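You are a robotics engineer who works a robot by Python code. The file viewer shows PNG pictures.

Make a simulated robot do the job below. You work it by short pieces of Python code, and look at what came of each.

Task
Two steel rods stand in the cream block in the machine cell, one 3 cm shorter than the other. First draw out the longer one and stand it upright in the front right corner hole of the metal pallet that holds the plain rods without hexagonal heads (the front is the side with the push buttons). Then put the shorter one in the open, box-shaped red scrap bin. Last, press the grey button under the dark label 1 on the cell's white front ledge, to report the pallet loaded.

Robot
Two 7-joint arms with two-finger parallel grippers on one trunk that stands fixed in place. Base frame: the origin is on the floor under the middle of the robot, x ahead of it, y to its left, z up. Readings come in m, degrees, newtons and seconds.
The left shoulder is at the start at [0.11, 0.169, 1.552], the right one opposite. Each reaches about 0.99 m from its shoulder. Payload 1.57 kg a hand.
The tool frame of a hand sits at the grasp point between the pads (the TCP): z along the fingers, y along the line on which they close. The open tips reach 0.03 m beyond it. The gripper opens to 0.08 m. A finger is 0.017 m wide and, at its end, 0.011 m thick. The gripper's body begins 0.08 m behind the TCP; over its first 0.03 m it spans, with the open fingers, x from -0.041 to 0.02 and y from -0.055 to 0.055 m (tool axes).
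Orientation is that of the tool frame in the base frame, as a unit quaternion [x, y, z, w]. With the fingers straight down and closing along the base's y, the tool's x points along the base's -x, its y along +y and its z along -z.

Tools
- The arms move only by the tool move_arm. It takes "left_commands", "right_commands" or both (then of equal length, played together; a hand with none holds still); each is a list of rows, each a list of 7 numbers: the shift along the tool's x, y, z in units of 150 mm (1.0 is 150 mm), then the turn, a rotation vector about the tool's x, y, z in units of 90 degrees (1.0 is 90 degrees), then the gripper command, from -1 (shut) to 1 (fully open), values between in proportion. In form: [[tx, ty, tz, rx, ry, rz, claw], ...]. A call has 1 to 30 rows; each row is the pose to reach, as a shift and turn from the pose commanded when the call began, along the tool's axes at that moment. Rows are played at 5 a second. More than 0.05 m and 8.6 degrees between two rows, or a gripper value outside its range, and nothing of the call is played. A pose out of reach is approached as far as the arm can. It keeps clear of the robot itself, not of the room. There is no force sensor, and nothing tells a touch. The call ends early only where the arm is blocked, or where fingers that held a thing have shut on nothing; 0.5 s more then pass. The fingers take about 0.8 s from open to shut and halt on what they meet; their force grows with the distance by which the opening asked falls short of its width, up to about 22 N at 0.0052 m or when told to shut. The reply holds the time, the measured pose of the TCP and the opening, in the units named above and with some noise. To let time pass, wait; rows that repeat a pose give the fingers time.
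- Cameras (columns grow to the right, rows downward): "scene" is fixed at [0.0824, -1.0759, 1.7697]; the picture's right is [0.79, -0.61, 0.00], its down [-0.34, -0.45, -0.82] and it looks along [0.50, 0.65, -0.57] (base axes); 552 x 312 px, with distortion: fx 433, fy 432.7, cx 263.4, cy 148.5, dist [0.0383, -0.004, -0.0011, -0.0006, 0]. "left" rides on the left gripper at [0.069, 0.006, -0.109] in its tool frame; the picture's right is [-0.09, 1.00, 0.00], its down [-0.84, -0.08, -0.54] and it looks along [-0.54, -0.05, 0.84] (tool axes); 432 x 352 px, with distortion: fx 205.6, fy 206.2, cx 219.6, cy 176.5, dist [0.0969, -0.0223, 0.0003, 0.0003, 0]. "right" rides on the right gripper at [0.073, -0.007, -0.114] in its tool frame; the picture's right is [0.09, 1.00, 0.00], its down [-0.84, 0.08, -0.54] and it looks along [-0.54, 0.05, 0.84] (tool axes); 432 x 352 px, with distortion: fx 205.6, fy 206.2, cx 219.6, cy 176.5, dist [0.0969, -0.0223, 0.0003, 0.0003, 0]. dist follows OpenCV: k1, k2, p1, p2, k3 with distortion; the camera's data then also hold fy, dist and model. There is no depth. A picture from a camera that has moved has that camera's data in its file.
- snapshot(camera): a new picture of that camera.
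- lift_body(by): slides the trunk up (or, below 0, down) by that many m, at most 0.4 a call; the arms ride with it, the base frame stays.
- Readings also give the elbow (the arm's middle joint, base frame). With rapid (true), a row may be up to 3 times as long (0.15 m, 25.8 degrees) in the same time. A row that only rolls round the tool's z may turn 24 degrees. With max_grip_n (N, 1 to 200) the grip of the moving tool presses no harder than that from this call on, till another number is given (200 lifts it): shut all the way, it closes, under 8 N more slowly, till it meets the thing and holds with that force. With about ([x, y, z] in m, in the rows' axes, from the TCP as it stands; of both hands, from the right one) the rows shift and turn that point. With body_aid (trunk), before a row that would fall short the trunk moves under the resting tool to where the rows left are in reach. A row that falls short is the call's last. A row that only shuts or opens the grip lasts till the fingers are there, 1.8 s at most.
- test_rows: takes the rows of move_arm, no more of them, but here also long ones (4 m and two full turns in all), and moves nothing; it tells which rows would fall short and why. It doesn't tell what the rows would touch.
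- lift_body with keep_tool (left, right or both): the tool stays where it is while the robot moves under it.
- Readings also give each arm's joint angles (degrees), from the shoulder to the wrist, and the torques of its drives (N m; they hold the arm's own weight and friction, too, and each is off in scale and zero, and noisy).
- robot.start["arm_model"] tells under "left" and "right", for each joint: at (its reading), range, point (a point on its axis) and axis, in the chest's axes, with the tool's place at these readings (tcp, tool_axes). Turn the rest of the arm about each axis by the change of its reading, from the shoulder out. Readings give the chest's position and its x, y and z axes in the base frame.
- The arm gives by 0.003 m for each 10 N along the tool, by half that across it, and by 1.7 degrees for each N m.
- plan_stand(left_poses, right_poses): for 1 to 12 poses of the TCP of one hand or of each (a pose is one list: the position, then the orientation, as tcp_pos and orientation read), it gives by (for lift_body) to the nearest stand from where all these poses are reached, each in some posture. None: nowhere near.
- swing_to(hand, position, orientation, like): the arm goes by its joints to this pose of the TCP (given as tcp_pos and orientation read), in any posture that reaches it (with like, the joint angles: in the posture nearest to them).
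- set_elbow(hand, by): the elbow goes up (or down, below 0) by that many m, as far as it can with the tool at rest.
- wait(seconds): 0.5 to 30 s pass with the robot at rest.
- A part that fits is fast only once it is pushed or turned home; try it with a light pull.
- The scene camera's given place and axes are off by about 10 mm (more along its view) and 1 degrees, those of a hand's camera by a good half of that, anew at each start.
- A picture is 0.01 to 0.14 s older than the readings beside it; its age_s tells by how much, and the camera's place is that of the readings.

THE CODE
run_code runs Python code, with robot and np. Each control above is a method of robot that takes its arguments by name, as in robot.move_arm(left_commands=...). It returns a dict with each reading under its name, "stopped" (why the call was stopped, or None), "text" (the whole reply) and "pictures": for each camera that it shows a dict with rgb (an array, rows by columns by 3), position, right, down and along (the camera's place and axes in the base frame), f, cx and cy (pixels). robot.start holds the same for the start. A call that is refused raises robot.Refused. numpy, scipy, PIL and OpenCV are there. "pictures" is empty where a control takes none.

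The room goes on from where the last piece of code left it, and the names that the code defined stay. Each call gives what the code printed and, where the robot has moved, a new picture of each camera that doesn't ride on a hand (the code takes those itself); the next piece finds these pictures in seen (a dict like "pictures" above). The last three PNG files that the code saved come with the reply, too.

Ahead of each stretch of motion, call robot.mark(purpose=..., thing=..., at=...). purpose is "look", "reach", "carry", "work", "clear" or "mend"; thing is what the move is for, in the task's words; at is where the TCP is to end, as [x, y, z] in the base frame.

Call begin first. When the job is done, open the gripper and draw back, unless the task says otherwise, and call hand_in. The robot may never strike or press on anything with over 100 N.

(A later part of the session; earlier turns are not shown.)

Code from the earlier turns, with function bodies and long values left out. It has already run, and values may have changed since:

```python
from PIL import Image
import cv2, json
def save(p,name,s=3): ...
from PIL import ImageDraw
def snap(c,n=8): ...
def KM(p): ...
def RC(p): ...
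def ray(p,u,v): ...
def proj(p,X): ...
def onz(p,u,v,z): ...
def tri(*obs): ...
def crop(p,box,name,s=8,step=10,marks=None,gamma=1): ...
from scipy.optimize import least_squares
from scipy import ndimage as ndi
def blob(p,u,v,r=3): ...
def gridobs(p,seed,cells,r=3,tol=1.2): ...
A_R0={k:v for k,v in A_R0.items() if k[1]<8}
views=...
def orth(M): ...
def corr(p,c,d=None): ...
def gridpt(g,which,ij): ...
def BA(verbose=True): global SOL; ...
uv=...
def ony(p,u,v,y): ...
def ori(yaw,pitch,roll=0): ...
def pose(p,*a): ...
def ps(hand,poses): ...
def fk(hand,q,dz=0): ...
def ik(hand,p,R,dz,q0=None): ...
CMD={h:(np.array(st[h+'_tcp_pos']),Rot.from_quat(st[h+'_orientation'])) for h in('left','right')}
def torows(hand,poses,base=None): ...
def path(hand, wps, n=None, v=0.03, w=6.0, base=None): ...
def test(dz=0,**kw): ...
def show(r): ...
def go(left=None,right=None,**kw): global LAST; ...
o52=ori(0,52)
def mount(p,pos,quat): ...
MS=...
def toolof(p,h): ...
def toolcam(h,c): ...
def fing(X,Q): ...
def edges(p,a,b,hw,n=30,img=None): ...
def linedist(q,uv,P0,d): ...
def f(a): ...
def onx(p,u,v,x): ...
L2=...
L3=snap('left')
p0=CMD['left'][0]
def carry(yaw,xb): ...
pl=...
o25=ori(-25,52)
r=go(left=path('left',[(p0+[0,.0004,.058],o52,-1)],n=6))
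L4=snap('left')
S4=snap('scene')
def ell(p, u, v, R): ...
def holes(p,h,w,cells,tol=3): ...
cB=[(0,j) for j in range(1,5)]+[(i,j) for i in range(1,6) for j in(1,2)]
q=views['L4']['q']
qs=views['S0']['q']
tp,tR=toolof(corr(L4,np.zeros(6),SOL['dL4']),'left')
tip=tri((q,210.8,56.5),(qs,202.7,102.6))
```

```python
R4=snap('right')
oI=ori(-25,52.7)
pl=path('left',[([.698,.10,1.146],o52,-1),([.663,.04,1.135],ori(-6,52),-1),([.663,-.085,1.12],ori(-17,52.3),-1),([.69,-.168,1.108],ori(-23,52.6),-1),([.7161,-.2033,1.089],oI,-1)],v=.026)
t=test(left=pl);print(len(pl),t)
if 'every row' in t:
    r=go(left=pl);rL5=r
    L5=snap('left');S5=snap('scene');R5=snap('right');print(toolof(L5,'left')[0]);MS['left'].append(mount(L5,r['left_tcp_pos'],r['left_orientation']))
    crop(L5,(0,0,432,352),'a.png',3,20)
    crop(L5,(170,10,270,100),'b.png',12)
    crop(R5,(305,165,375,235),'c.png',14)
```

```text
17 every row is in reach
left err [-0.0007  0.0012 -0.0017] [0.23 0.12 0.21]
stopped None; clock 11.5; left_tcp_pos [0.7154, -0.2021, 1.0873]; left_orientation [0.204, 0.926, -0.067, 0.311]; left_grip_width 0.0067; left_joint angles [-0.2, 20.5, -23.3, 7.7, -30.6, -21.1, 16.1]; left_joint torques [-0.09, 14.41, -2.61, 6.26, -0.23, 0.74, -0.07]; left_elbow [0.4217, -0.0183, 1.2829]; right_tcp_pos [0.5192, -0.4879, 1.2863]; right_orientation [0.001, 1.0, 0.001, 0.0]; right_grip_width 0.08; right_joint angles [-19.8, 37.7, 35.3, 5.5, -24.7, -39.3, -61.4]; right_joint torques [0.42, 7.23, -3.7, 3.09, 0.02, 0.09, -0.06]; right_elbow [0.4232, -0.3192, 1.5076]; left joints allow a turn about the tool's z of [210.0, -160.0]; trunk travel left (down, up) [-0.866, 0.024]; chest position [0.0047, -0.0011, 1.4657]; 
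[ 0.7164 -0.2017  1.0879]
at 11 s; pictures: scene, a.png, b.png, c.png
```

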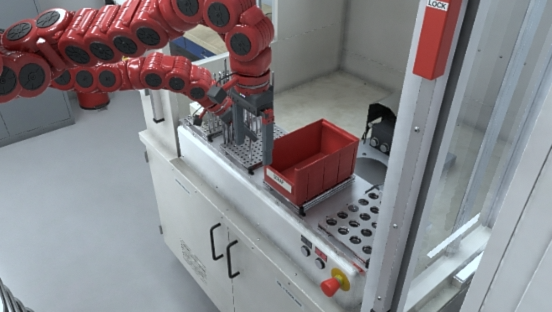

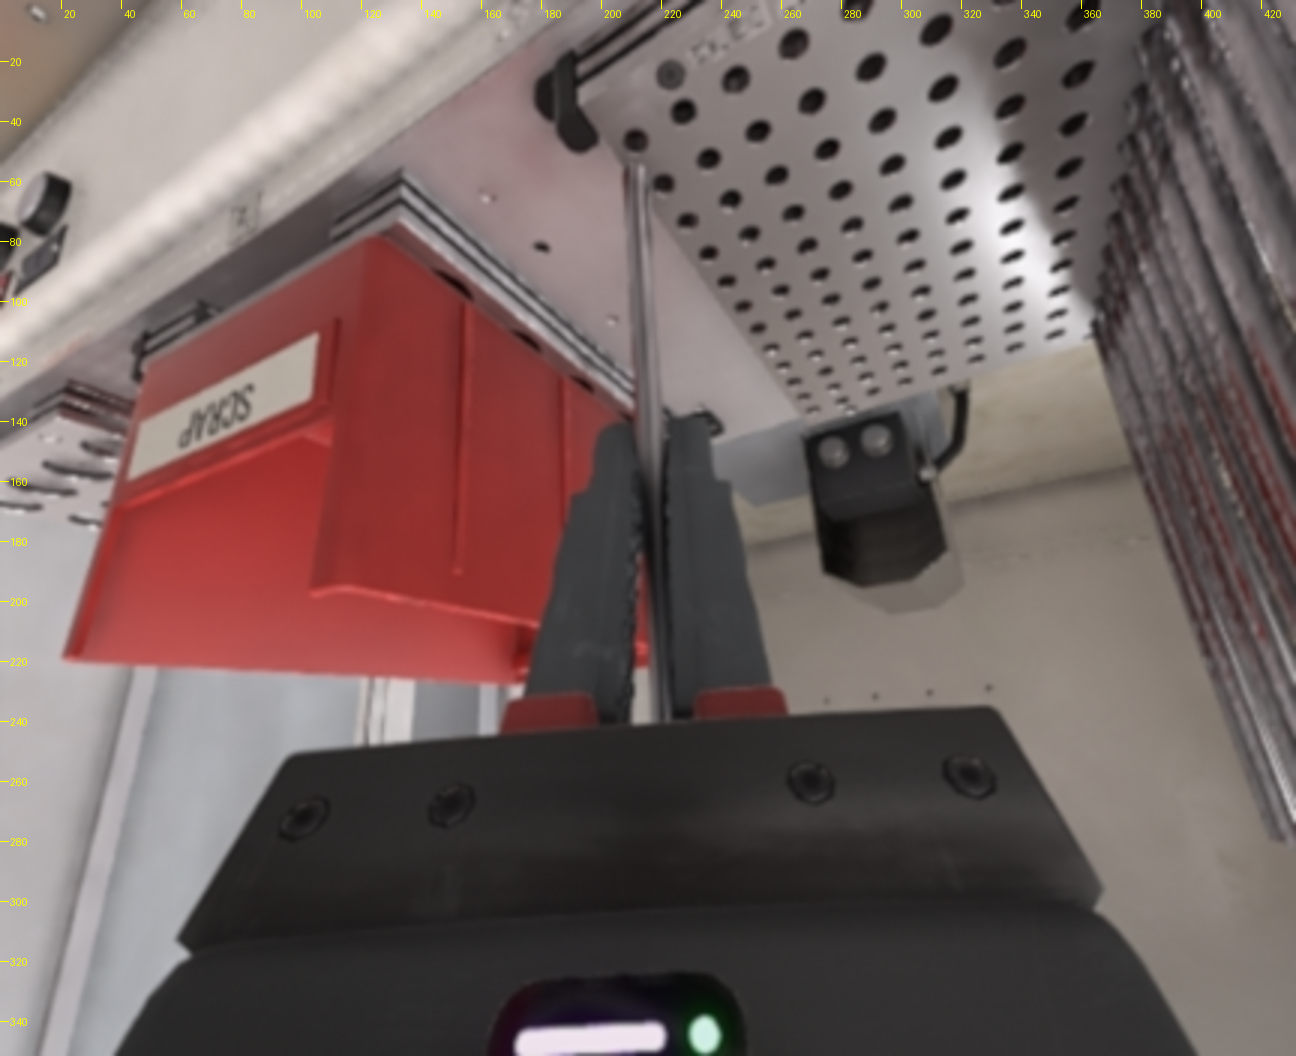

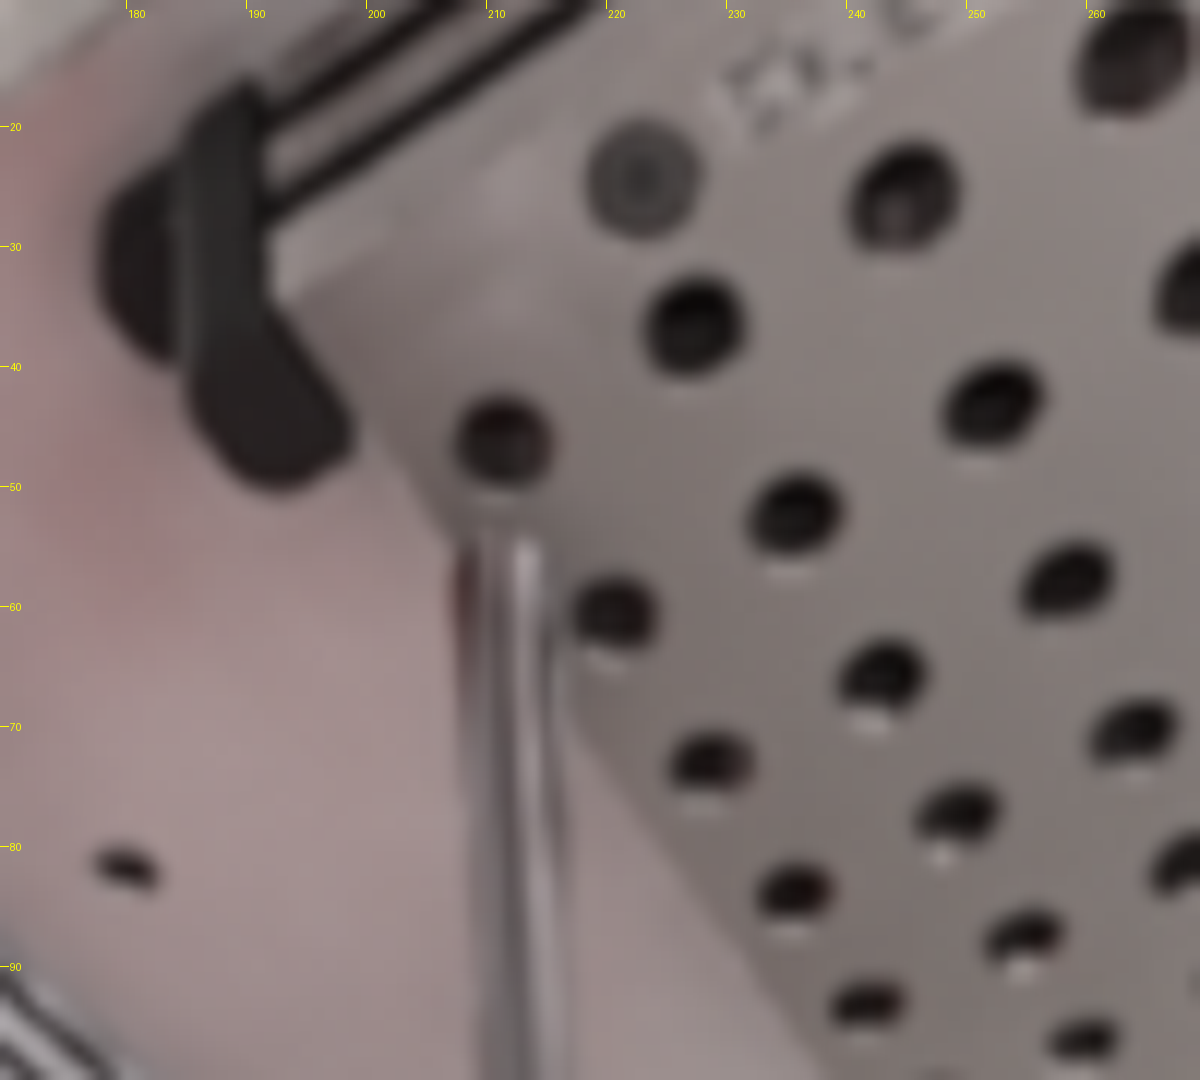

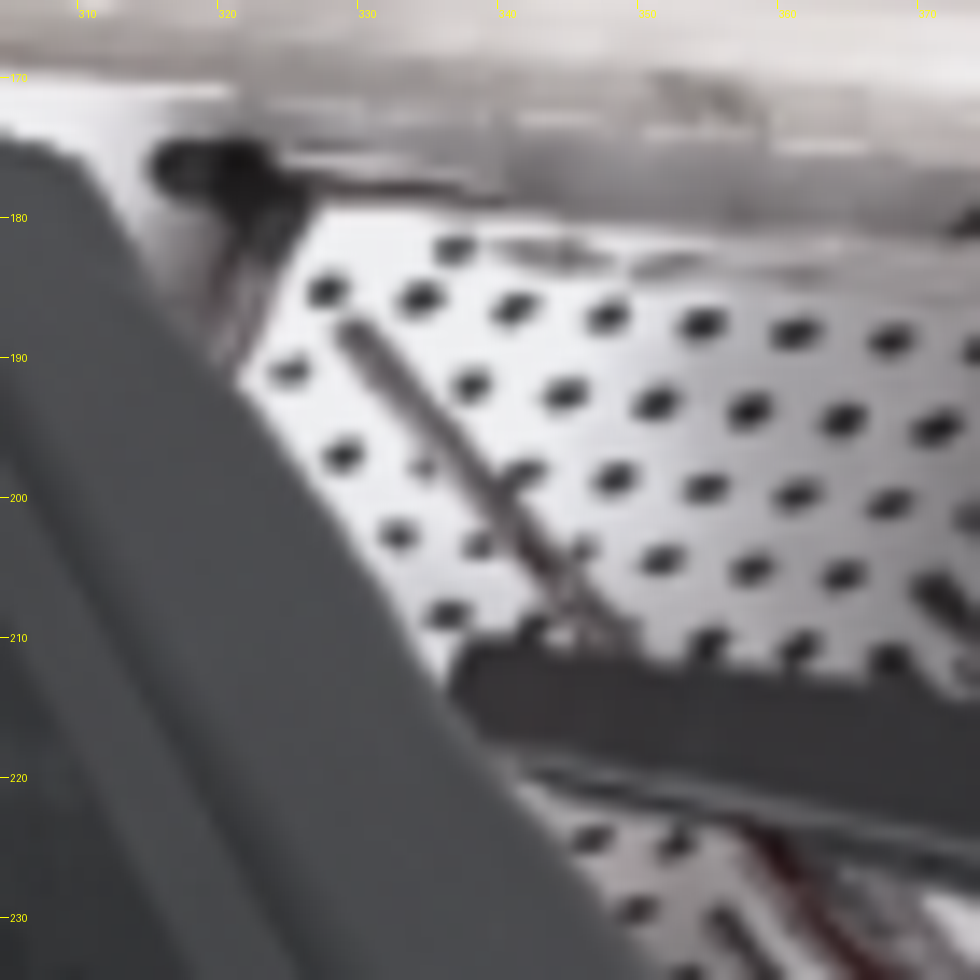

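```python
cA=[(i,j) for i in range(0,6) for j in range(0,5)]
views['L5']=dict(p=L5,cam='left',A=holes(L5,'left','A',cA),B={},pts={'btn1':(10.5,66)})
cR=[(0,j) for j in range(8)]+[(i,0) for i in range(1,5)]+[(1,j) for j in range(2,8)]+[(2,j) for j in range(3,8)]+[(3,j) for j in range(3,7)]
def holesR(p,cells):
    q=corr(p,SOL['right']);return {c:blob(p,*proj(q,gridpt(SOL['g'],'A',c))[0],2)[:2] for c in cells}
views['R5']=dict(p=R5,cam='right',A=holesR(R5,[c for c in A_R0 if c[0]<2 and c!=(1,1) or (c[0]<4 and c[1]>4)]),B={},pts={})
del views['L5']['pts']['btn1']
BA(False);print(SOL['g'],SOL['left'],SOL['dL5'])
q5,qr5=views['L5']['q'],views['R5']['q'];qs=views['S0']['q']
H=gridpt(SOL['g'],'A',(0,0))[0];print('hole',H,proj(q5,H),views['L5']['A'][(0,0)],proj(qr5,H),views['R5']['A'][(0,0)],proj(qs,H))
eL4=edges(L4,(211.2,60),(215.3,132),(3.8,4.8));eR5=edges(R5,(330.6,189.3),(343.5,205),(1.2,1.4),n=14)
print(eL4.mean(1)[::3]);print(eR5.mean(1))
def fitrod(E,z0,x0):
    def f(a):
        P0=np.array([a[0],a[1],z0]);d=np.array([a[2],a[3],1]);o=[]
        for q,pts in E:
            D=np.linalg.norm(q['position']-P0)/q['f'];o+=[linedist(q,uv,P0,d)/D for uv in pts]
        return np.array(o)
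    s=least_squares(f,[x0[0],x0[1],0,0],loss='soft_l1',f_scale=.15,x_scale=.001);return s.x,np.std(s.fun)
a,sd=fitrod([(q5,eL4.mean(1)),(qr5,eR5.mean(1))],.984,H);print('rod',a,sd,'offset',a[:2]-H[:2])
print('tip tri',tri((q5,211,57.2),(qr5,329.7,188.3)))
# tip through the camera frame, from when it stood in the block
q3=views['L3']['q'];Xb=SOL['h00']
to=lambda X,qa,qb:qb['position']+RC(qb)@(RC(qa).T@(X-qa['position']))
print('block-level point now',to(Xb,q3,q5), 'tip',to(onx(q3,211,57.2,Xb[0]+.0003),q3,q5))
crop(S5,(232,125,272,175),'a.png',20,marks=proj(qs,[H]+[[a[0]+a[2]*z,a[1]+a[3]*z,.984+z] for z in(0,.03,.06)]))
```

```text
[ 0.7182 -0.2021  0.002   0.9717  0.0172  0.016   0.7177  0.0306  0.0018] [ 0.0021  0.0037 -0.0207 -0.0173 -0.0012  0.003 ] [-0.0003 -0.0002 -0.0001 -0.0005  0.0007 -0.0006]
Traceback (most recent call last):
  File "code23", line 11, in <module>
    H=gridpt(SOL['g'],'A',(0,0))[0];print('hole',H,proj(q5,H),views['L5']['A'][(0,0)],proj(qr5,H),views['R5']['A'][(0,0)],proj(qs,H))
                                                              ~~~~~~~~~~~~~~~~^^^^^^^
KeyError: (0, 0)
at 11 s; pictures: none, as the robot has not moved
```

```python
print(len(views['L5']['A']))
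views['L5']['A']=holes(L5,'left','A',[c for c in cA if c[0]<4 and c!=(1,0)],tol=2);print(len(views['L5']['A']))
BA(False);print(SOL['g'],SOL['left'],SOL['dL5'])
q5,qr5=views['L5']['q'],views['R5']['q'];qs=views['S0']['q']
H=gridpt(SOL['g'],'A',(0,0))[0];print('hole',H,proj(q5,H),views['L5']['A'].get((0,0)),proj(qr5,H),views['R5']['A'][(0,0)],proj(qs,H))
print((proj(q5,gridpt(SOL['g'],'A',list(views['L5']['A'])))-np.array(list(views['L5']['A'].values()))).T.round(2))
eL4=edges(L4,(211.2,60),(215.3,132),(3.8,4.8));eR5=edges(R5,(330.6,189.3),(343.5,205),(1.2,1.4),n=14)
print(eL4.mean(1)[::3]);print(eR5.mean(1))
def fitrod(E,z0,x0):
    def f(a):
        P0=np.array([a[0],a[1],z0]);d=np.array([a[2],a[3],1]);o=[]
        for q,pts in E:
            D=np.linalg.norm(q['position']-P0)/q['f'];o+=[linedist(q,uv,P0,d)/D for uv in pts]
        return np.array(o)
    s=least_squares(f,[x0[0],x0[1],0,0],loss='soft_l1',f_scale=.15,x_scale=.001);return s.x,np.std(s.fun)
a,sd=fitrod([(q5,eL4.mean(1)),(qr5,eR5.mean(1))],.984,H);print('rod',a,sd,'offset',a[:2]-H[:2])
print('tip tri',tri((q5,211,57.2),(qr5,329.7,188.3)))
q3=views['L3']['q'];Xb=SOL['h00']
to=lambda X,qa,qb:qb['position']+RC(qb)@(RC(qa).T@(X-qa['position']))
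print('block-level point now',to(Xb,q3,q5), 'tip',to(onx(q3,211,57.2,Xb[0]+.0003),q3,q5))
crop(S5,(232,125,272,175),'a.png',20,marks=proj(qs,[H]+[[a[0]+a[2]*z,a[1]+a[3]*z,.984+z] for z in(0,.03,.06)]))
crop(L5,(190,35,240,140),'b.png',10,marks=eL4.reshape(-1,2)[::3])
```

```text
21
18
[ 0.7183 -0.2021  0.0022  0.9717  0.0172  0.016   0.7178  0.0306  0.0022] [ 0.002   0.0037 -0.0207 -0.0176 -0.0007  0.0029] [-0.0003 -0.0002 -0.0001 -0.0006  0.0006 -0.0004]
hole [ 0.7183 -0.2021  0.9717] [[211.4469  46.3447]] (211.5680389404297, 46.42803955078125) [[327.941  185.3633]] (np.float64(327.8463741708952), np.float64(185.3478172847284)) [[250.3829 163.7289]]
[[-0.12  0.06 -0.04 -0.15  0.1   0.03  0.03 -0.03 -0.07 -0.01  0.05  0.04
  -0.01  0.08 -0.01  0.05  0.05 -0.08]
 [-0.08 -0.05 -0.06  0.02 -0.01  0.01 -0.05  0.04  0.13  0.05 -0.03 -0.05
  -0.02  0.03  0.08 -0.01 -0.09  0.11]]
[[211.1501  60.0028]
 [212.5692  67.3945]
 [211.7918  74.9112]
 [212.4122  82.3483]
 [214.0808  89.7257]
 [213.3035  97.2424]
 [215.2217 104.6056]
 [214.3445 112.1279]
 [216.2628 119.4911]
 [215.5853 127.0021]]
[[330.6    189.3   ]
 [331.5418 190.5492]
 [332.5222 191.7667]
 [333.5799 192.9206]
 [334.5989 194.1064]
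 [335.8884 195.0699]
 [335.9417 197.0491]
 [337.8879 197.473 ]
 [338.5593 198.9444]
 [340.6986 199.2096]
 [339.7088 202.046 ]
 [341.7323 202.4064]
 [342.6741 203.6556]
 [343.5386 204.9683]]
rod [ 0.7184 -0.2033 -0.0193  0.015 ] 0.424055370709845 offset [ 0.0001 -0.0012]
tip tri (array([ 0.7184, -0.2031,  0.9835]), [0.0003, 0.0003])
block-level point now [ 0.7163 -0.2031  1.019 ] tip [ 0.7165 -0.2022  0.9855]
at 11 s; pictures: a.png, b.png
```

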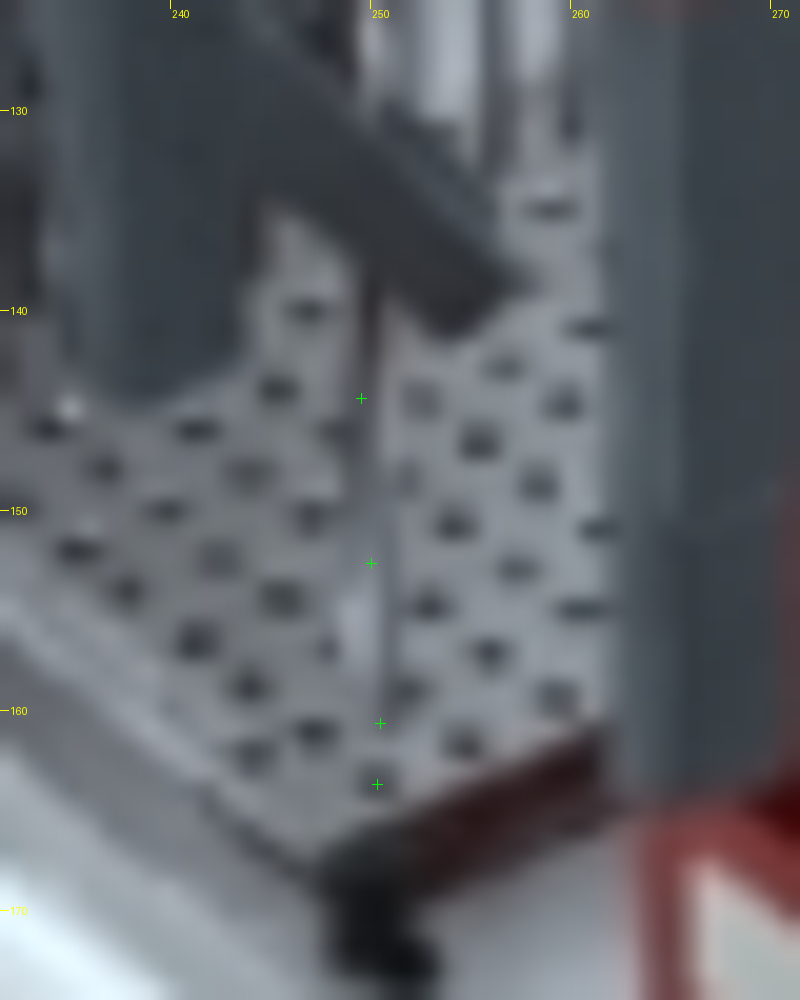

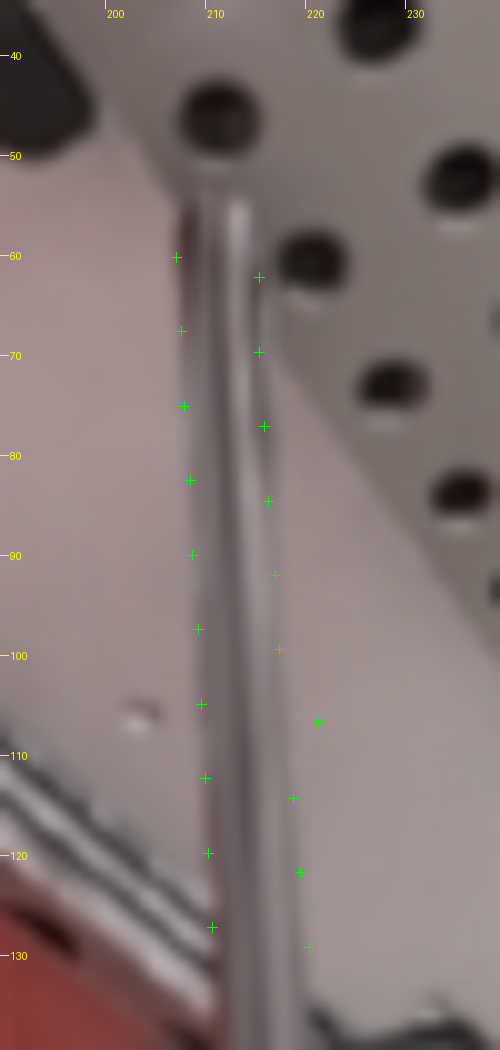

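```python
import matplotlib
matplotlib.use('Agg');import matplotlib.pyplot as plt
def prof(p,q,bg,zr,ax,H,lim=.011):
    uv=proj(q,[[H[0],H[1],z] for z in zr]);x0,y0=(uv.min(0)-14).astype(int);x1,y1=(uv.max(0)+14).astype(int)
    g=p['rgbf'].mean(2);b=bg['rgbf'].mean(2) if bg else None;out=[]
    for v in range(y0,y1):
        for u in range(x0,x1):
            d=ray(q,u,v);t=(H[:2]-q['position'][:2])@d[:2]/(d[:2]@d[:2]);X=q['position']+t*d
            n=np.array([d[1],-d[0]]);n/=np.linalg.norm(n);s=(X[:2]-H[:2])@n
            if zr[0]<X[2]<zr[1] and abs(s)<lim and (b is None or b[v,u]>.88*b[v-3:v+4,u-3:u+4].max()): out.append((s*1000,g[v,u],X[2]))
    o=np.array(out);c=ax.scatter(o[:,0],o[:,1],c=o[:,2],s=14,cmap='jet');ax.grid();ax.set_title(str(n));plt.colorbar(c);ax.set_xticks(range(-10,11))
fig,ax=plt.subplots(3,1,figsize=(10,13))
prof(R5,qr5,R4,(.987,1.045),ax[0],H);prof(S5,qs,S4,(.987,1.06),ax[1],H);prof(S4,qs,None,(1.046,1.11),ax[2],SOL['h00'])
plt.savefig('a.png')
print(proj(qs,SOL['h00']),blob(S4,203,108.7,2))
```

```text
Traceback (most recent call last):
  File "code25", line 2, in <module>
    import matplotlib
ModuleNotFoundError: No module named 'matplotlib'
at 11 s; pictures: none, as the robot has not moved
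```

```python
def prof(p,q,bg,zr,H,lim=.011):
    uv=proj(q,[[H[0],H[1],z] for z in zr]);x0,y0=(uv.min(0)-14).astype(int);x1,y1=(uv.max(0)+14).astype(int)
    g=p['rgbf'].mean(2);b=bg['rgbf'].mean(2) if bg else None
    im=Image.new('RGB',(1100,400),'white');D=ImageDraw.Draw(im)
    for k in range(-10,11): D.line([550+50*k,0,550+50*k,400],fill=(200,200,200) if k else (0,0,0));D.text((552+50*k,385),str(k),fill='black')
    for v in range(y0,y1):
        for u in range(x0,x1):
            d=ray(q,u,v);t=(H[:2]-q['position'][:2])@d[:2]/(d[:2]@d[:2]);X=q['position']+t*d
            n=np.array([d[1],-d[0]]);n/=np.linalg.norm(n);s=(X[:2]-H[:2])@n
            if zr[0]<X[2]<zr[1] and abs(s)<lim and (b is None or b[v,u]>.88*b[v-3:v+4,u-3:u+4].max()):
                f=(X[2]-zr[0])/(zr[1]-zr[0]);x=550+s*50000;y=400-g[v,u]*1.5
                D.ellipse([x-3,y-3,x+3,y+3],fill=(int(255*f),0,int(255*(1-f))))
    print(n);return np.array(im)
Image.fromarray(np.vstack([prof(R5,qr5,R4,(.987,1.045),H),prof(S5,qs,S4,(.987,1.07),H),prof(S4,qs,None,(1.046,1.11),SOL['h00'])])).save('a.png')
print(proj(qs,SOL['h00']),blob(S4,203,108.7,2))
```

```text
[ 0.7444 -0.6677]
[ 0.7901 -0.613 ]
[ 0.8606 -0.5093]
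[[202.8961 108.5445]] (np.float64(203.31196820859822), np.float64(108.74329701699963), np.float64(91.75794261528944), np.float64(2.226125992735772))
at 11 s; pictures: a.png
```

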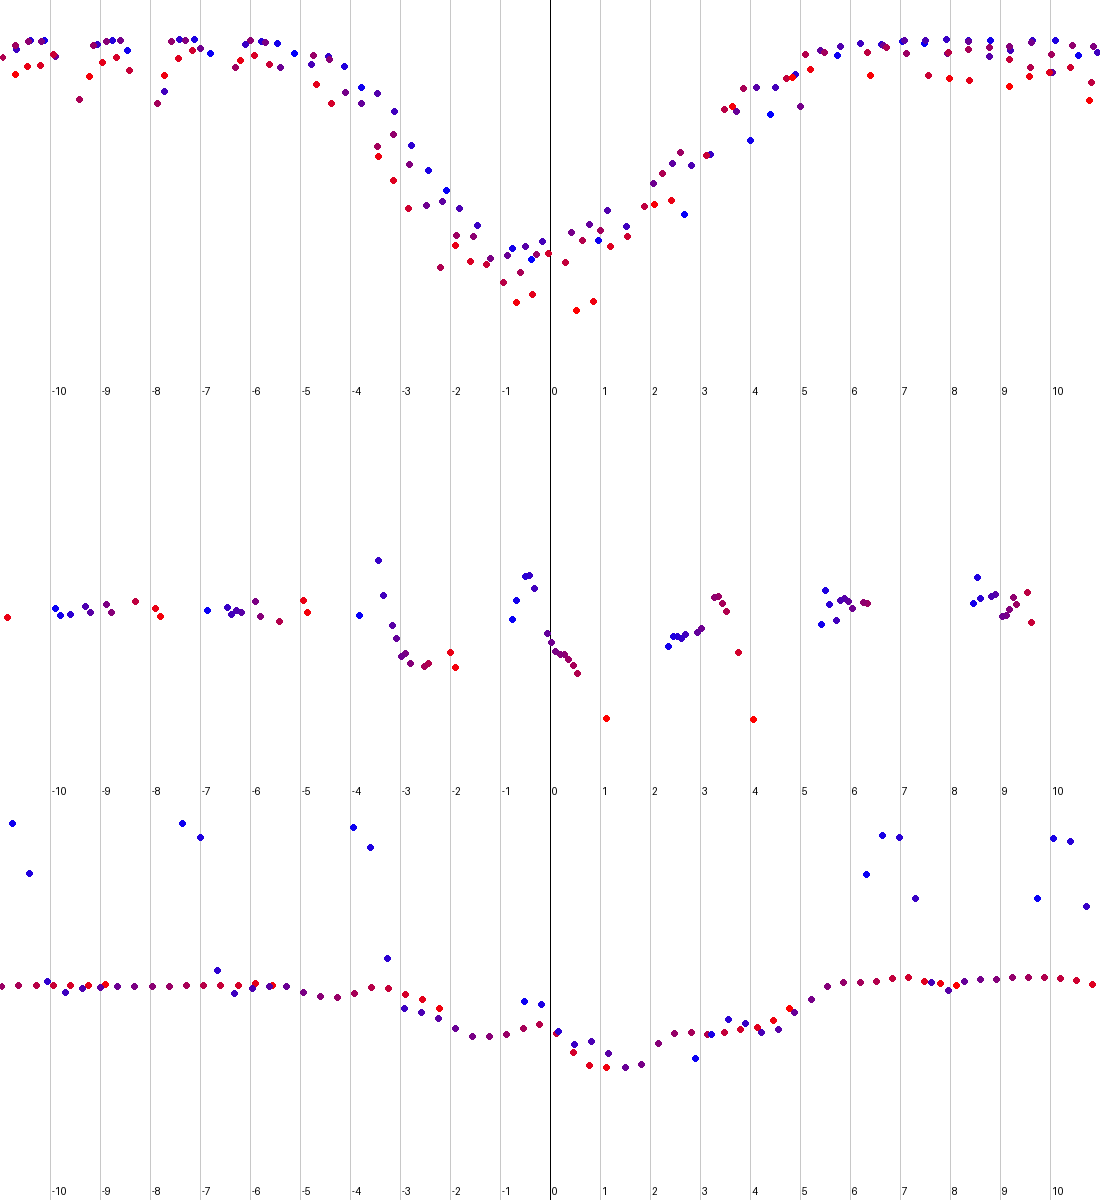

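```python
ey=np.array([np.sin(np.radians(25)),np.cos(np.radians(25)),0]);ex=np.array([ey[1],-ey[0],0])
p1=CMD['left'][0]+ey*.0009+[0,0,-.009]
TIPC=RC(q5).T@(np.array([.7180,-.2029,.9838])-q5['position']);print(proj(q5,[.7180,-.2029,.9838]))
def locate(p,h,obs):
    def f(d):
        q=corr(p,SOL[h],d);return np.r_[((proj(q,gridpt(SOL['g'],'A',list(obs)))-np.array(list(obs.values())))/.12).ravel(),d/np.r_[[.001]*3,[.003]*3]]
    s=least_squares(f,np.zeros(6),x_scale=.001,loss='soft_l1');return corr(p,SOL[h],s.x)
def measure():
    global Ln,Rn,qn,qrn
    Ln=snap('left');Rn=snap('right')
    qn=locate(Ln,'left',holes(Ln,'left','A',[c for c in cA if c[0]<4 and c not in((1,0),(0,0))],tol=3))
    qrn=locate(Rn,'right',{c:blob(Rn,*uv,2)[:2] for c,uv in views['R5']['A'].items() if c!=(0,0)})
    T=qn['position']+RC(qn)@TIPC;d=T-H;print('tip long,lat,z mm',np.array([d@ex,d@ey,d[2]])*1000)
    crop(Ln,(180,25,250,95),'a.png',14);crop(Rn,(312,170,362,220),'b.png',16)
    Image.fromarray(prof(Rn,qrn,R4,(max(T[2],.972)+.004,T[2]+.06),H)).save('c.png')
    return d
r=go(left=path('left',[(p1,oI,-1)],n=3));d=measure()
```

```text
[[211.14    57.3786]]
left err [-0.0005 -0.0004 -0.0017] [ 0.11 -0.11  0.06]
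stopped None; clock 12.5; left_tcp_pos [0.716, -0.2029, 1.0783]; left_orientation [0.205, 0.925, -0.068, 0.313]; left_grip_width 0.0067; left_joint angles [-0.8, 20.6, -22.7, 7.2, -30.3, -20.5, 16.8]; left_joint torques [0.34, 14.38, -3.68, 5.89, -0.35, 0.75, -0.16]; left_elbow [0.4224, -0.0166, 1.2806]; right_tcp_pos [0.5195, -0.4881, 1.286]; right_orientation [0.001, 1.0, 0.001, 0.0]; right_grip_width 0.08; right_joint angles [-19.8, 37.7, 35.3, 5.5, -24.7, -39.3, -61.3]; right_joint torques [-0.33, 7.11, -3.31, 2.72, 0.05, 0.06, -0.12]; right_elbow [0.4232, -0.3192, 1.5076]; left joints allow a turn about the tool's z of [210.0, -160.0]; trunk travel left (down, up) [-0.866, 0.024]; chest position [0.005, -0.0012, 1.4657]; 
tip long,lat,z mm [ 1.2615 -1.1388  3.3613]
[ 0.7461 -0.6659]
at 12 s; pictures: scene, a.png, b.png, c.png
```

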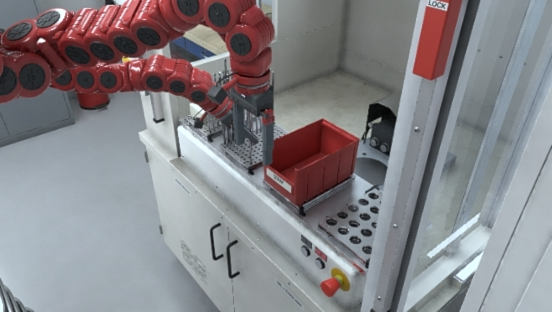

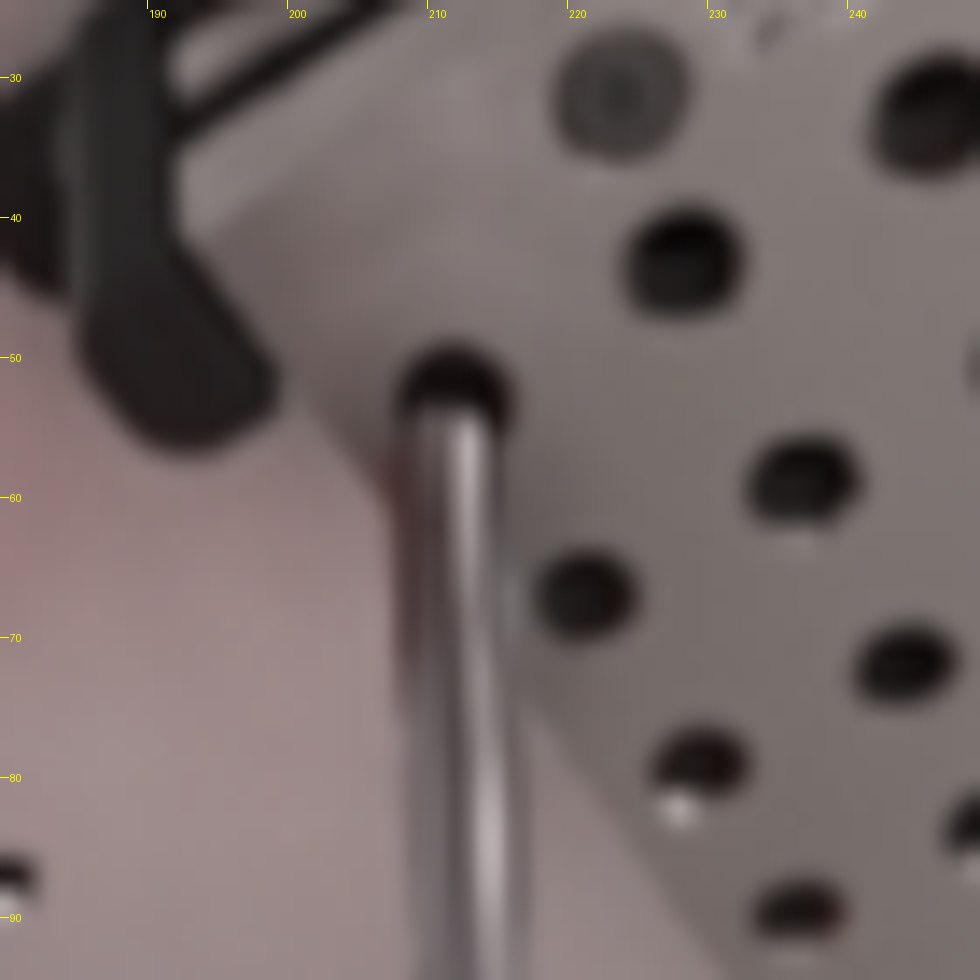

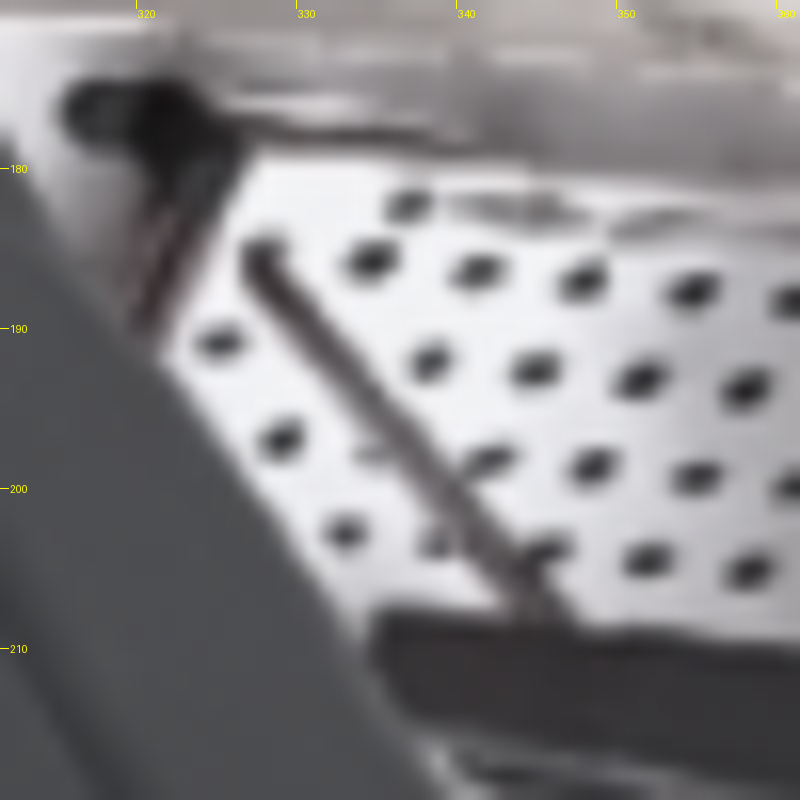

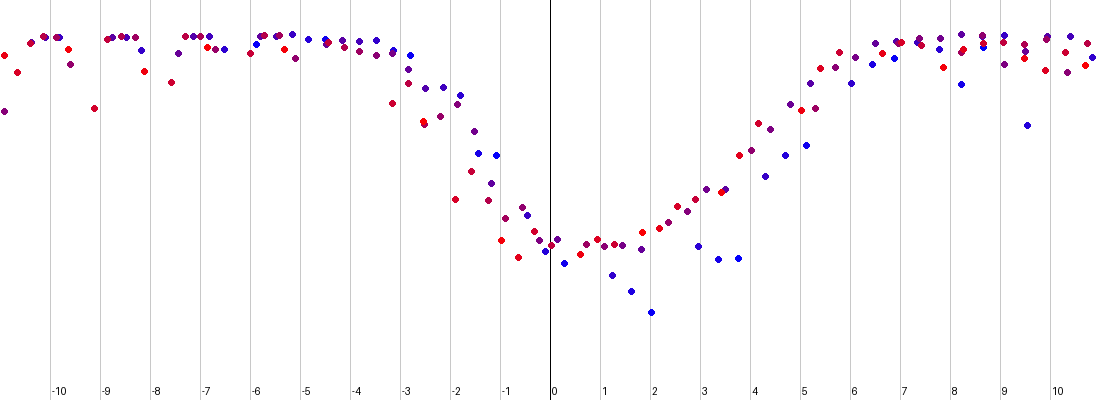

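```python
p1=CMD['left'][0]+ey*.0012-ex*.0014+[0,0,-.0013]
r=go(left=[(p1,oI,-1)]);d=measure()
```

```text
left err [ 0.0007 -0.0012 -0.0004] [ 0.11 -0.11  0.06]
stopped None; clock 13.1; left_tcp_pos [0.7164, -0.202, 1.0783]; left_orientation [0.205, 0.925, -0.068, 0.313]; left_grip_width 0.0067; left_joint angles [-0.6, 20.4, -22.8, 7.4, -30.5, -20.5, 16.4]; left_joint torques [0.33, 14.63, -3.56, 5.25, -0.4, 0.79, -0.16]; left_elbow [0.4207, -0.0148, 1.276]; right_tcp_pos [0.5195, -0.488, 1.2861]; right_orientation [0.001, 1.0, 0.001, 0.0]; right_grip_width 0.08; right_joint angles [-19.7, 37.7, 35.3, 5.5, -24.7, -39.3, -61.3]; right_joint torques [0.05, 7.27, -3.68, 2.9, 0.03, 0.01, -0.1]; right_elbow [0.4232, -0.3192, 1.5076]; left joints allow a turn about the tool's z of [210.0, -160.0]; trunk travel left (down, up) [-0.866, 0.024]; chest position [0.0049, -0.0012, 1.4657]; 
tip long,lat,z mm [0.2205 0.2301 1.4904]
[ 0.7437 -0.6685]
at 13 s; pictures: scene, a.png, b.png, c.png
```

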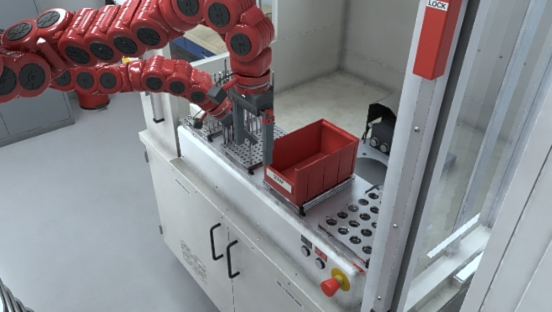

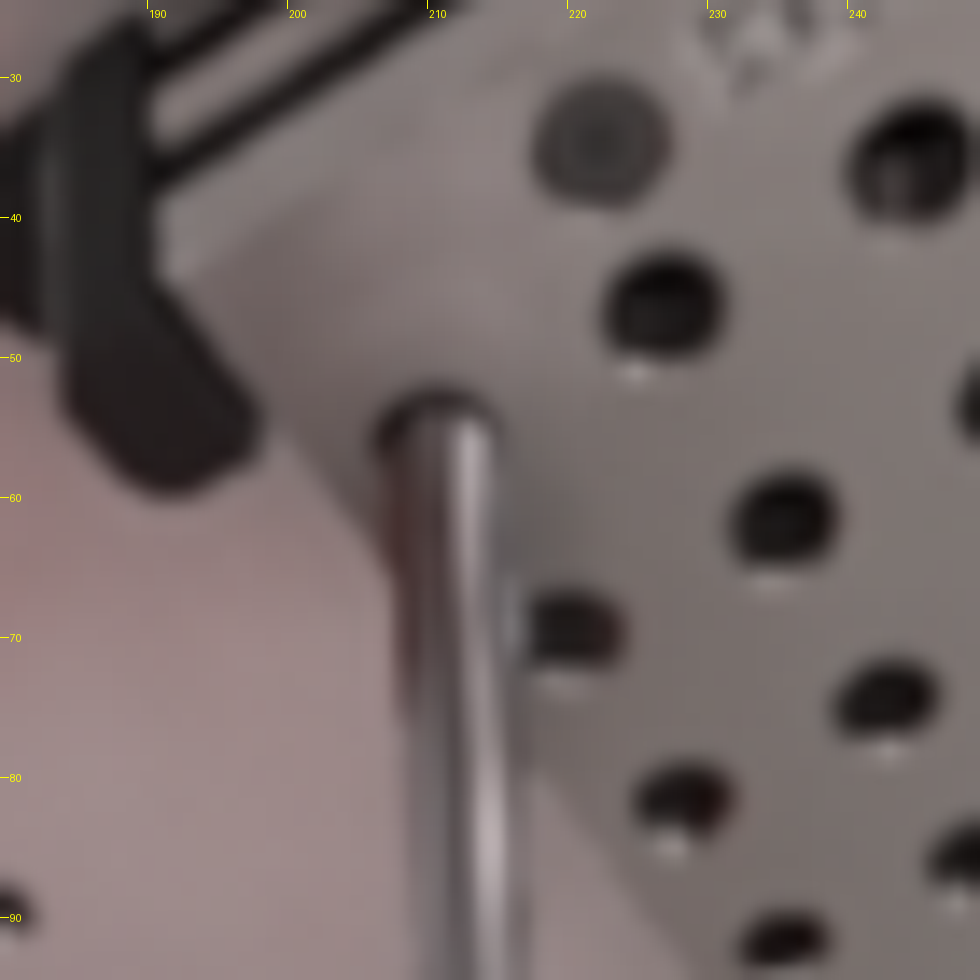

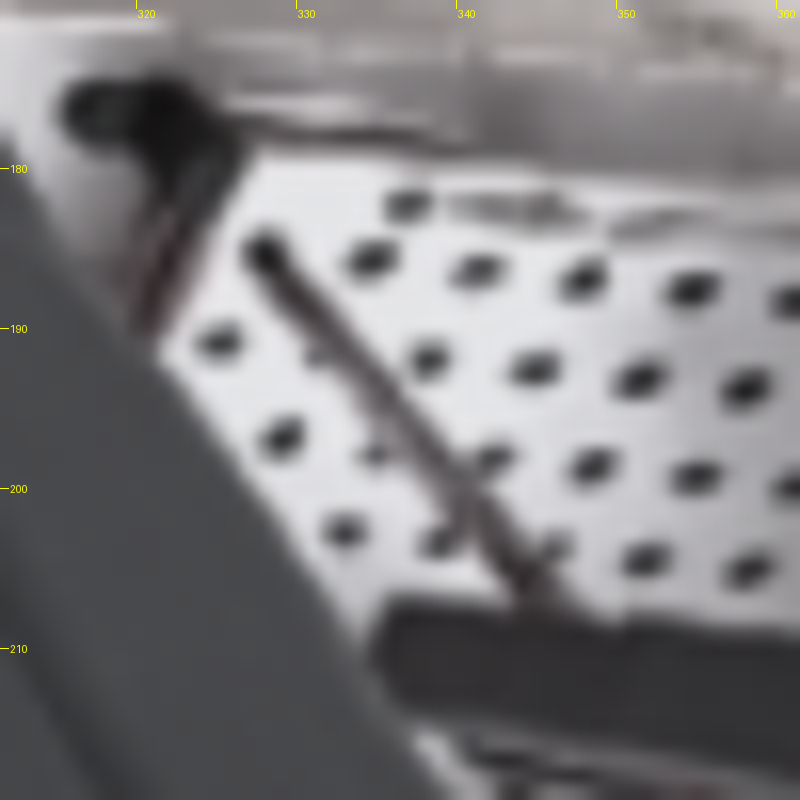

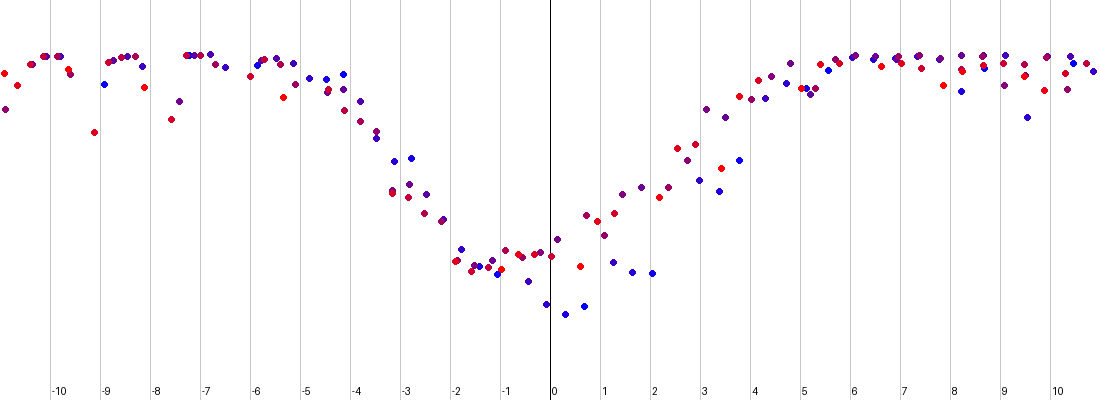

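```python
L7,R7,S7=Ln,Rn,snap('scene')
p1=CMD['left'][0]-ex*.0003+[0,0,-.007]
r=go(left=path('left',[(p1,oI,-1)],n=3));d=measure()
S8=snap('scene')
crop(R7,(312,170,432,300),'d.png',5);crop(Rn,(312,170,432,300),'e.png',5)
Image.fromarray(np.hstack([np.array(Image.open(f)) for f in('d.png','e.png')])).save('b.png')
Image.open('a.png').copy().save('a.png');Image.open('c.png').copy().save('c.png')
```

```text
left err [-0.0004 -0.0025 -0.0008] [ 0.11 -0.11  0.06]
stopped None; clock 13.9; left_tcp_pos [0.715, -0.2032, 1.0709]; left_orientation [0.205, 0.925, -0.068, 0.313]; left_grip_width 0.0067; left_joint angles [-0.8, 20.3, -22.5, 7.2, -30.6, -20.2, 16.7]; left_joint torques [0.7, 13.72, -3.12, 5.85, -0.24, 0.78, -0.11]; left_elbow [0.4191, -0.0155, 1.2763]; right_tcp_pos [0.5194, -0.4881, 1.286]; right_orientation [0.001, 1.0, 0.001, 0.0]; right_grip_width 0.08; right_joint angles [-19.8, 37.7, 35.3, 5.5, -24.7, -39.3, -61.4]; right_joint torques [-0.14, 7.24, -3.6, 3.19, 0.03, 0.03, -0.08]; right_elbow [0.4232, -0.3192, 1.5076]; left joints allow a turn about the tool's z of [210.0, -160.0]; trunk travel left (down, up) [-0.866, 0.024]; chest position [0.0049, -0.0013, 1.4657]; 
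tip long,lat,z mm [-0.2929  0.1184 -4.5252]
[ 0.7449 -0.6672]
at 14 s; pictures: scene, b.png, a.png, c.png
```

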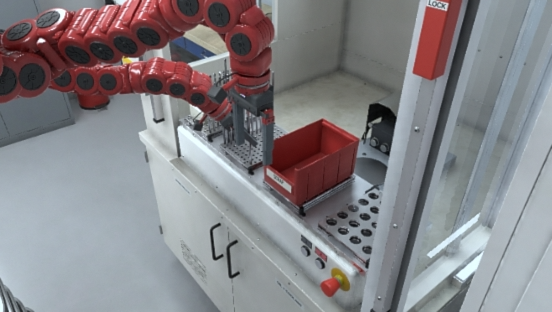

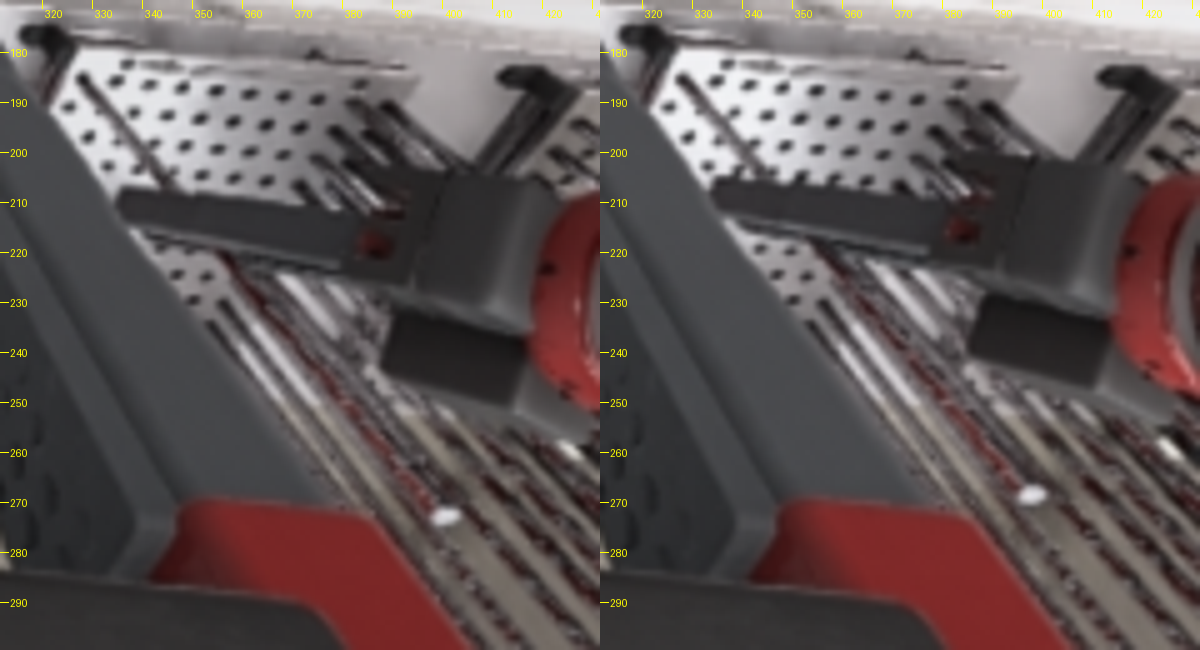

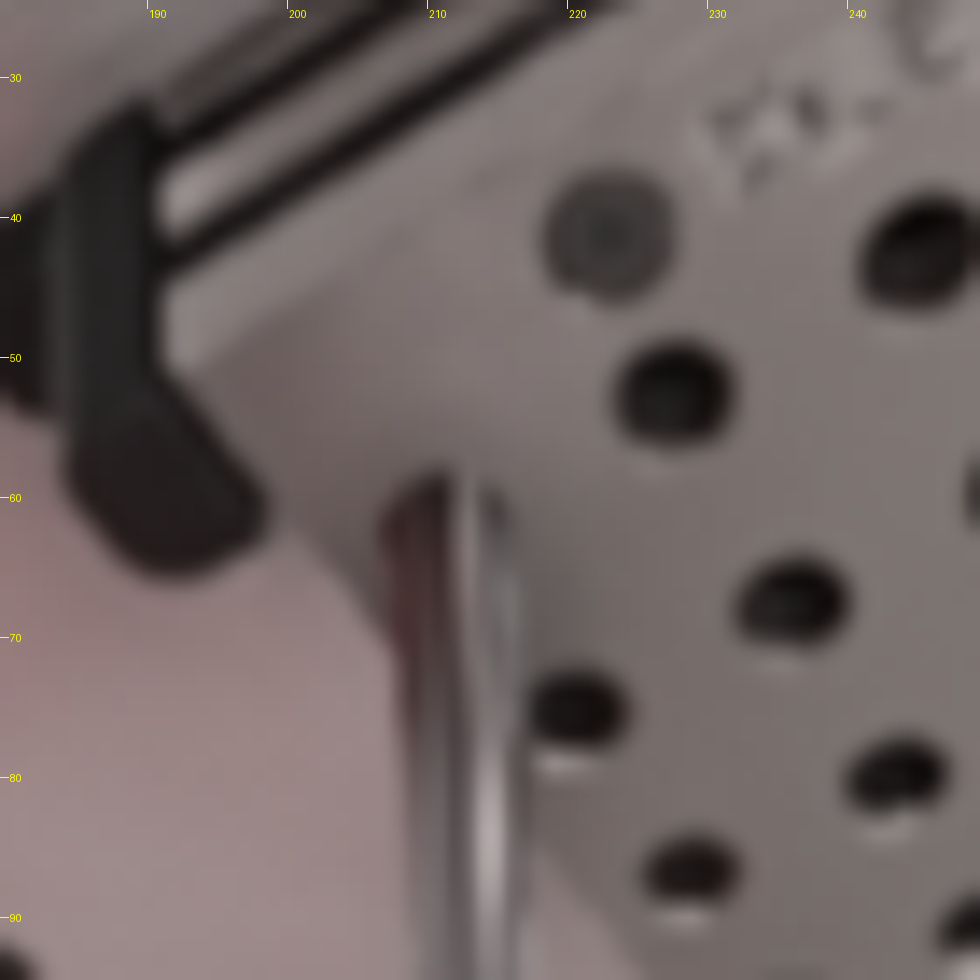

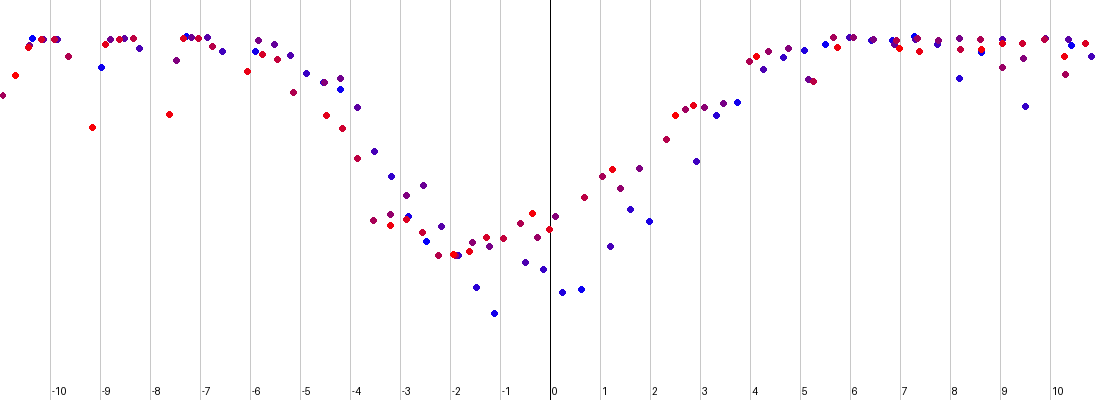

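```python
def axisz(q,u,v,H):
    d=ray(q,u,v);t=(H[:2]-q['position'][:2])@d[:2]/(d[:2]@d[:2]);X=q['position']+t*d;n=np.array([d[1],-d[0]]);n/=np.linalg.norm(n);return round(X[2],4),round((X[:2]-H[:2])@n,4)
print(axisz(qrn,399.2+1.5,272.7,H),axisz(qrn,396.3+1.5,268.5,H))
def bright(p,u,v):
    g=p['rgbf'].mean(2);ys,xs=np.mgrid[int(v)-4:int(v)+5,int(u)-5:int(u)+6];w=np.clip(g[ys,xs]-150,0,None);return (w*xs).sum()/w.sum(),(w*ys).sum()/w.sum()
print(bright(R7,400,273),axisz(qrn,*bright(R7,400,273),H),axisz(qrn,*bright(Rn,397,268),H))
for c in((11,8),(10,8)): print(c,axisz(qs,272.5,71.3,gridpt(SOL['g'],'A',c)[0]),axisz(views['R0']['q'],417,319,gridpt(SOL['g'],'A',c)[0]))
print(axisz(views['L1']['q'],6.5,265,gridpt(SOL['g'],'A',(5,9))[0]),[axisz(views['L1']['q'],41,261.5,gridpt(SOL['g'],'A',(i,9))[0]) for i in range(3,7)])
print(SOL['th'],SOL['r1t'])
```

```text
(np.float64(1.1995), np.float64(-0.0034)) (np.float64(1.1931), np.float64(-0.0039))
(np.float64(400.6885981887143), np.float64(272.779936527595)) (np.float64(1.1996), np.float64(-0.0033)) (np.float64(1.1932), np.float64(-0.004))
(11, 8) (np.float64(1.1795), np.float64(0.0014)) (np.float64(1.1713), np.float64(-0.0273))
(10, 8) (np.float64(1.1844), np.float64(0.0147)) (np.float64(1.1758), np.float64(-0.0151))
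(np.float64(1.1803), np.float64(0.0586)) [(np.float64(1.1801), np.float64(0.0121)), (np.float64(1.1801), np.float64(0.0236)), (np.float64(1.1801), np.float64(0.035)), (np.float64(1.1802), np.float64(0.0465))]
[ 0.7529 -0.0335  0.9495] [0.7419 0.113  1.2095]
at 14 s; pictures: none, as the robot has not moved
```

```python
oI2=ori(-25,53.4)
p1=CMD['left'][0]+ex*.0015+[0,0,-.014]
r=go(left=path('left',[(p1,oI2,-1)],n=5));d=measure()
crop(Rn,(312,170,432,300),'b.png',8)
uv=bright(Rn,390,262);print(uv,axisz(qrn,*uv,H))
```

```text
left err [-0.0001  0.0001 -0.0007] [ 0.1  -0.44  0.13]
stopped None; clock 15.1; left_tcp_pos [0.7167, -0.2012, 1.057]; left_orientation [0.205, 0.926, -0.066, 0.31]; left_grip_width 0.0067; left_joint angles [-2.2, 20.9, -21.2, 6.0, -29.4, -19.1, 18.4]; left_joint torques [-0.44, 7.2, -2.77, -1.41, 0.13, -1.42, -0.1]; left_elbow [0.4273, -0.016, 1.2736]; right_tcp_pos [0.5188, -0.4875, 1.2865]; right_orientation [0.001, 1.0, 0.001, 0.0]; right_grip_width 0.08; right_joint angles [-19.8, 37.7, 35.3, 5.5, -24.6, -39.3, -61.3]; right_joint torques [0.39, 7.22, -3.8, 3.08, 0.06, 0.03, -0.06]; right_elbow [0.4232, -0.3192, 1.5076]; left joints allow a turn about the tool's z of [210.0, -160.0]; trunk travel left (down, up) [-0.866, 0.024]; chest position [0.0037, -0.0026, 1.4672]; 
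Traceback (most recent call last):
  File "code31", line 4, in <module>
    r=go(left=path('left',[(p1,oI2,-1)],n=5));d=measure()
                                                ~~~~~~~^^
  File "code27", line 13, in measure
    qrn=locate(Rn,'right',{c:blob(Rn,*uv,2)[:2] for c,uv in views['R5']['A'].items() if c!=(0,0)})
                             ~~~~~~~~~~~~~~^^^^
TypeError: 'NoneType' object is not subscriptable
at 15 s; pictures: scene
```

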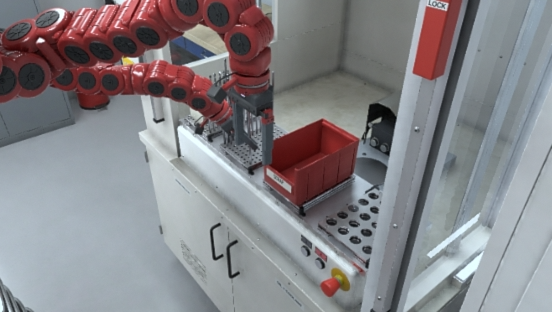

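```python
qrn=locate(Rn,'right',{c:blob(Rn,*uv,2)[:2] for c,uv in views['R5']['A'].items() if c!=(0,0) and c[0]<2 and c[1]<6})
T=qn['position']+RC(qn)@TIPC;d=T-H;print(np.array([d@ex,d@ey,d[2]])*1000)
uv=bright(Rn,390,262);print(uv,axisz(qrn,*uv,H))
crop(Ln,(170,25,270,185),'a.png',7);crop(Rn,(312,170,432,300),'b.png',8)
```

```text
[ -0.2117   0.1242 -17.9459]
(np.float64(388.6290322580645), np.float64(260.491935483871)) (np.float64(1.1788), np.float64(-0.0018))
at 15 s; pictures: a.png, b.png
```

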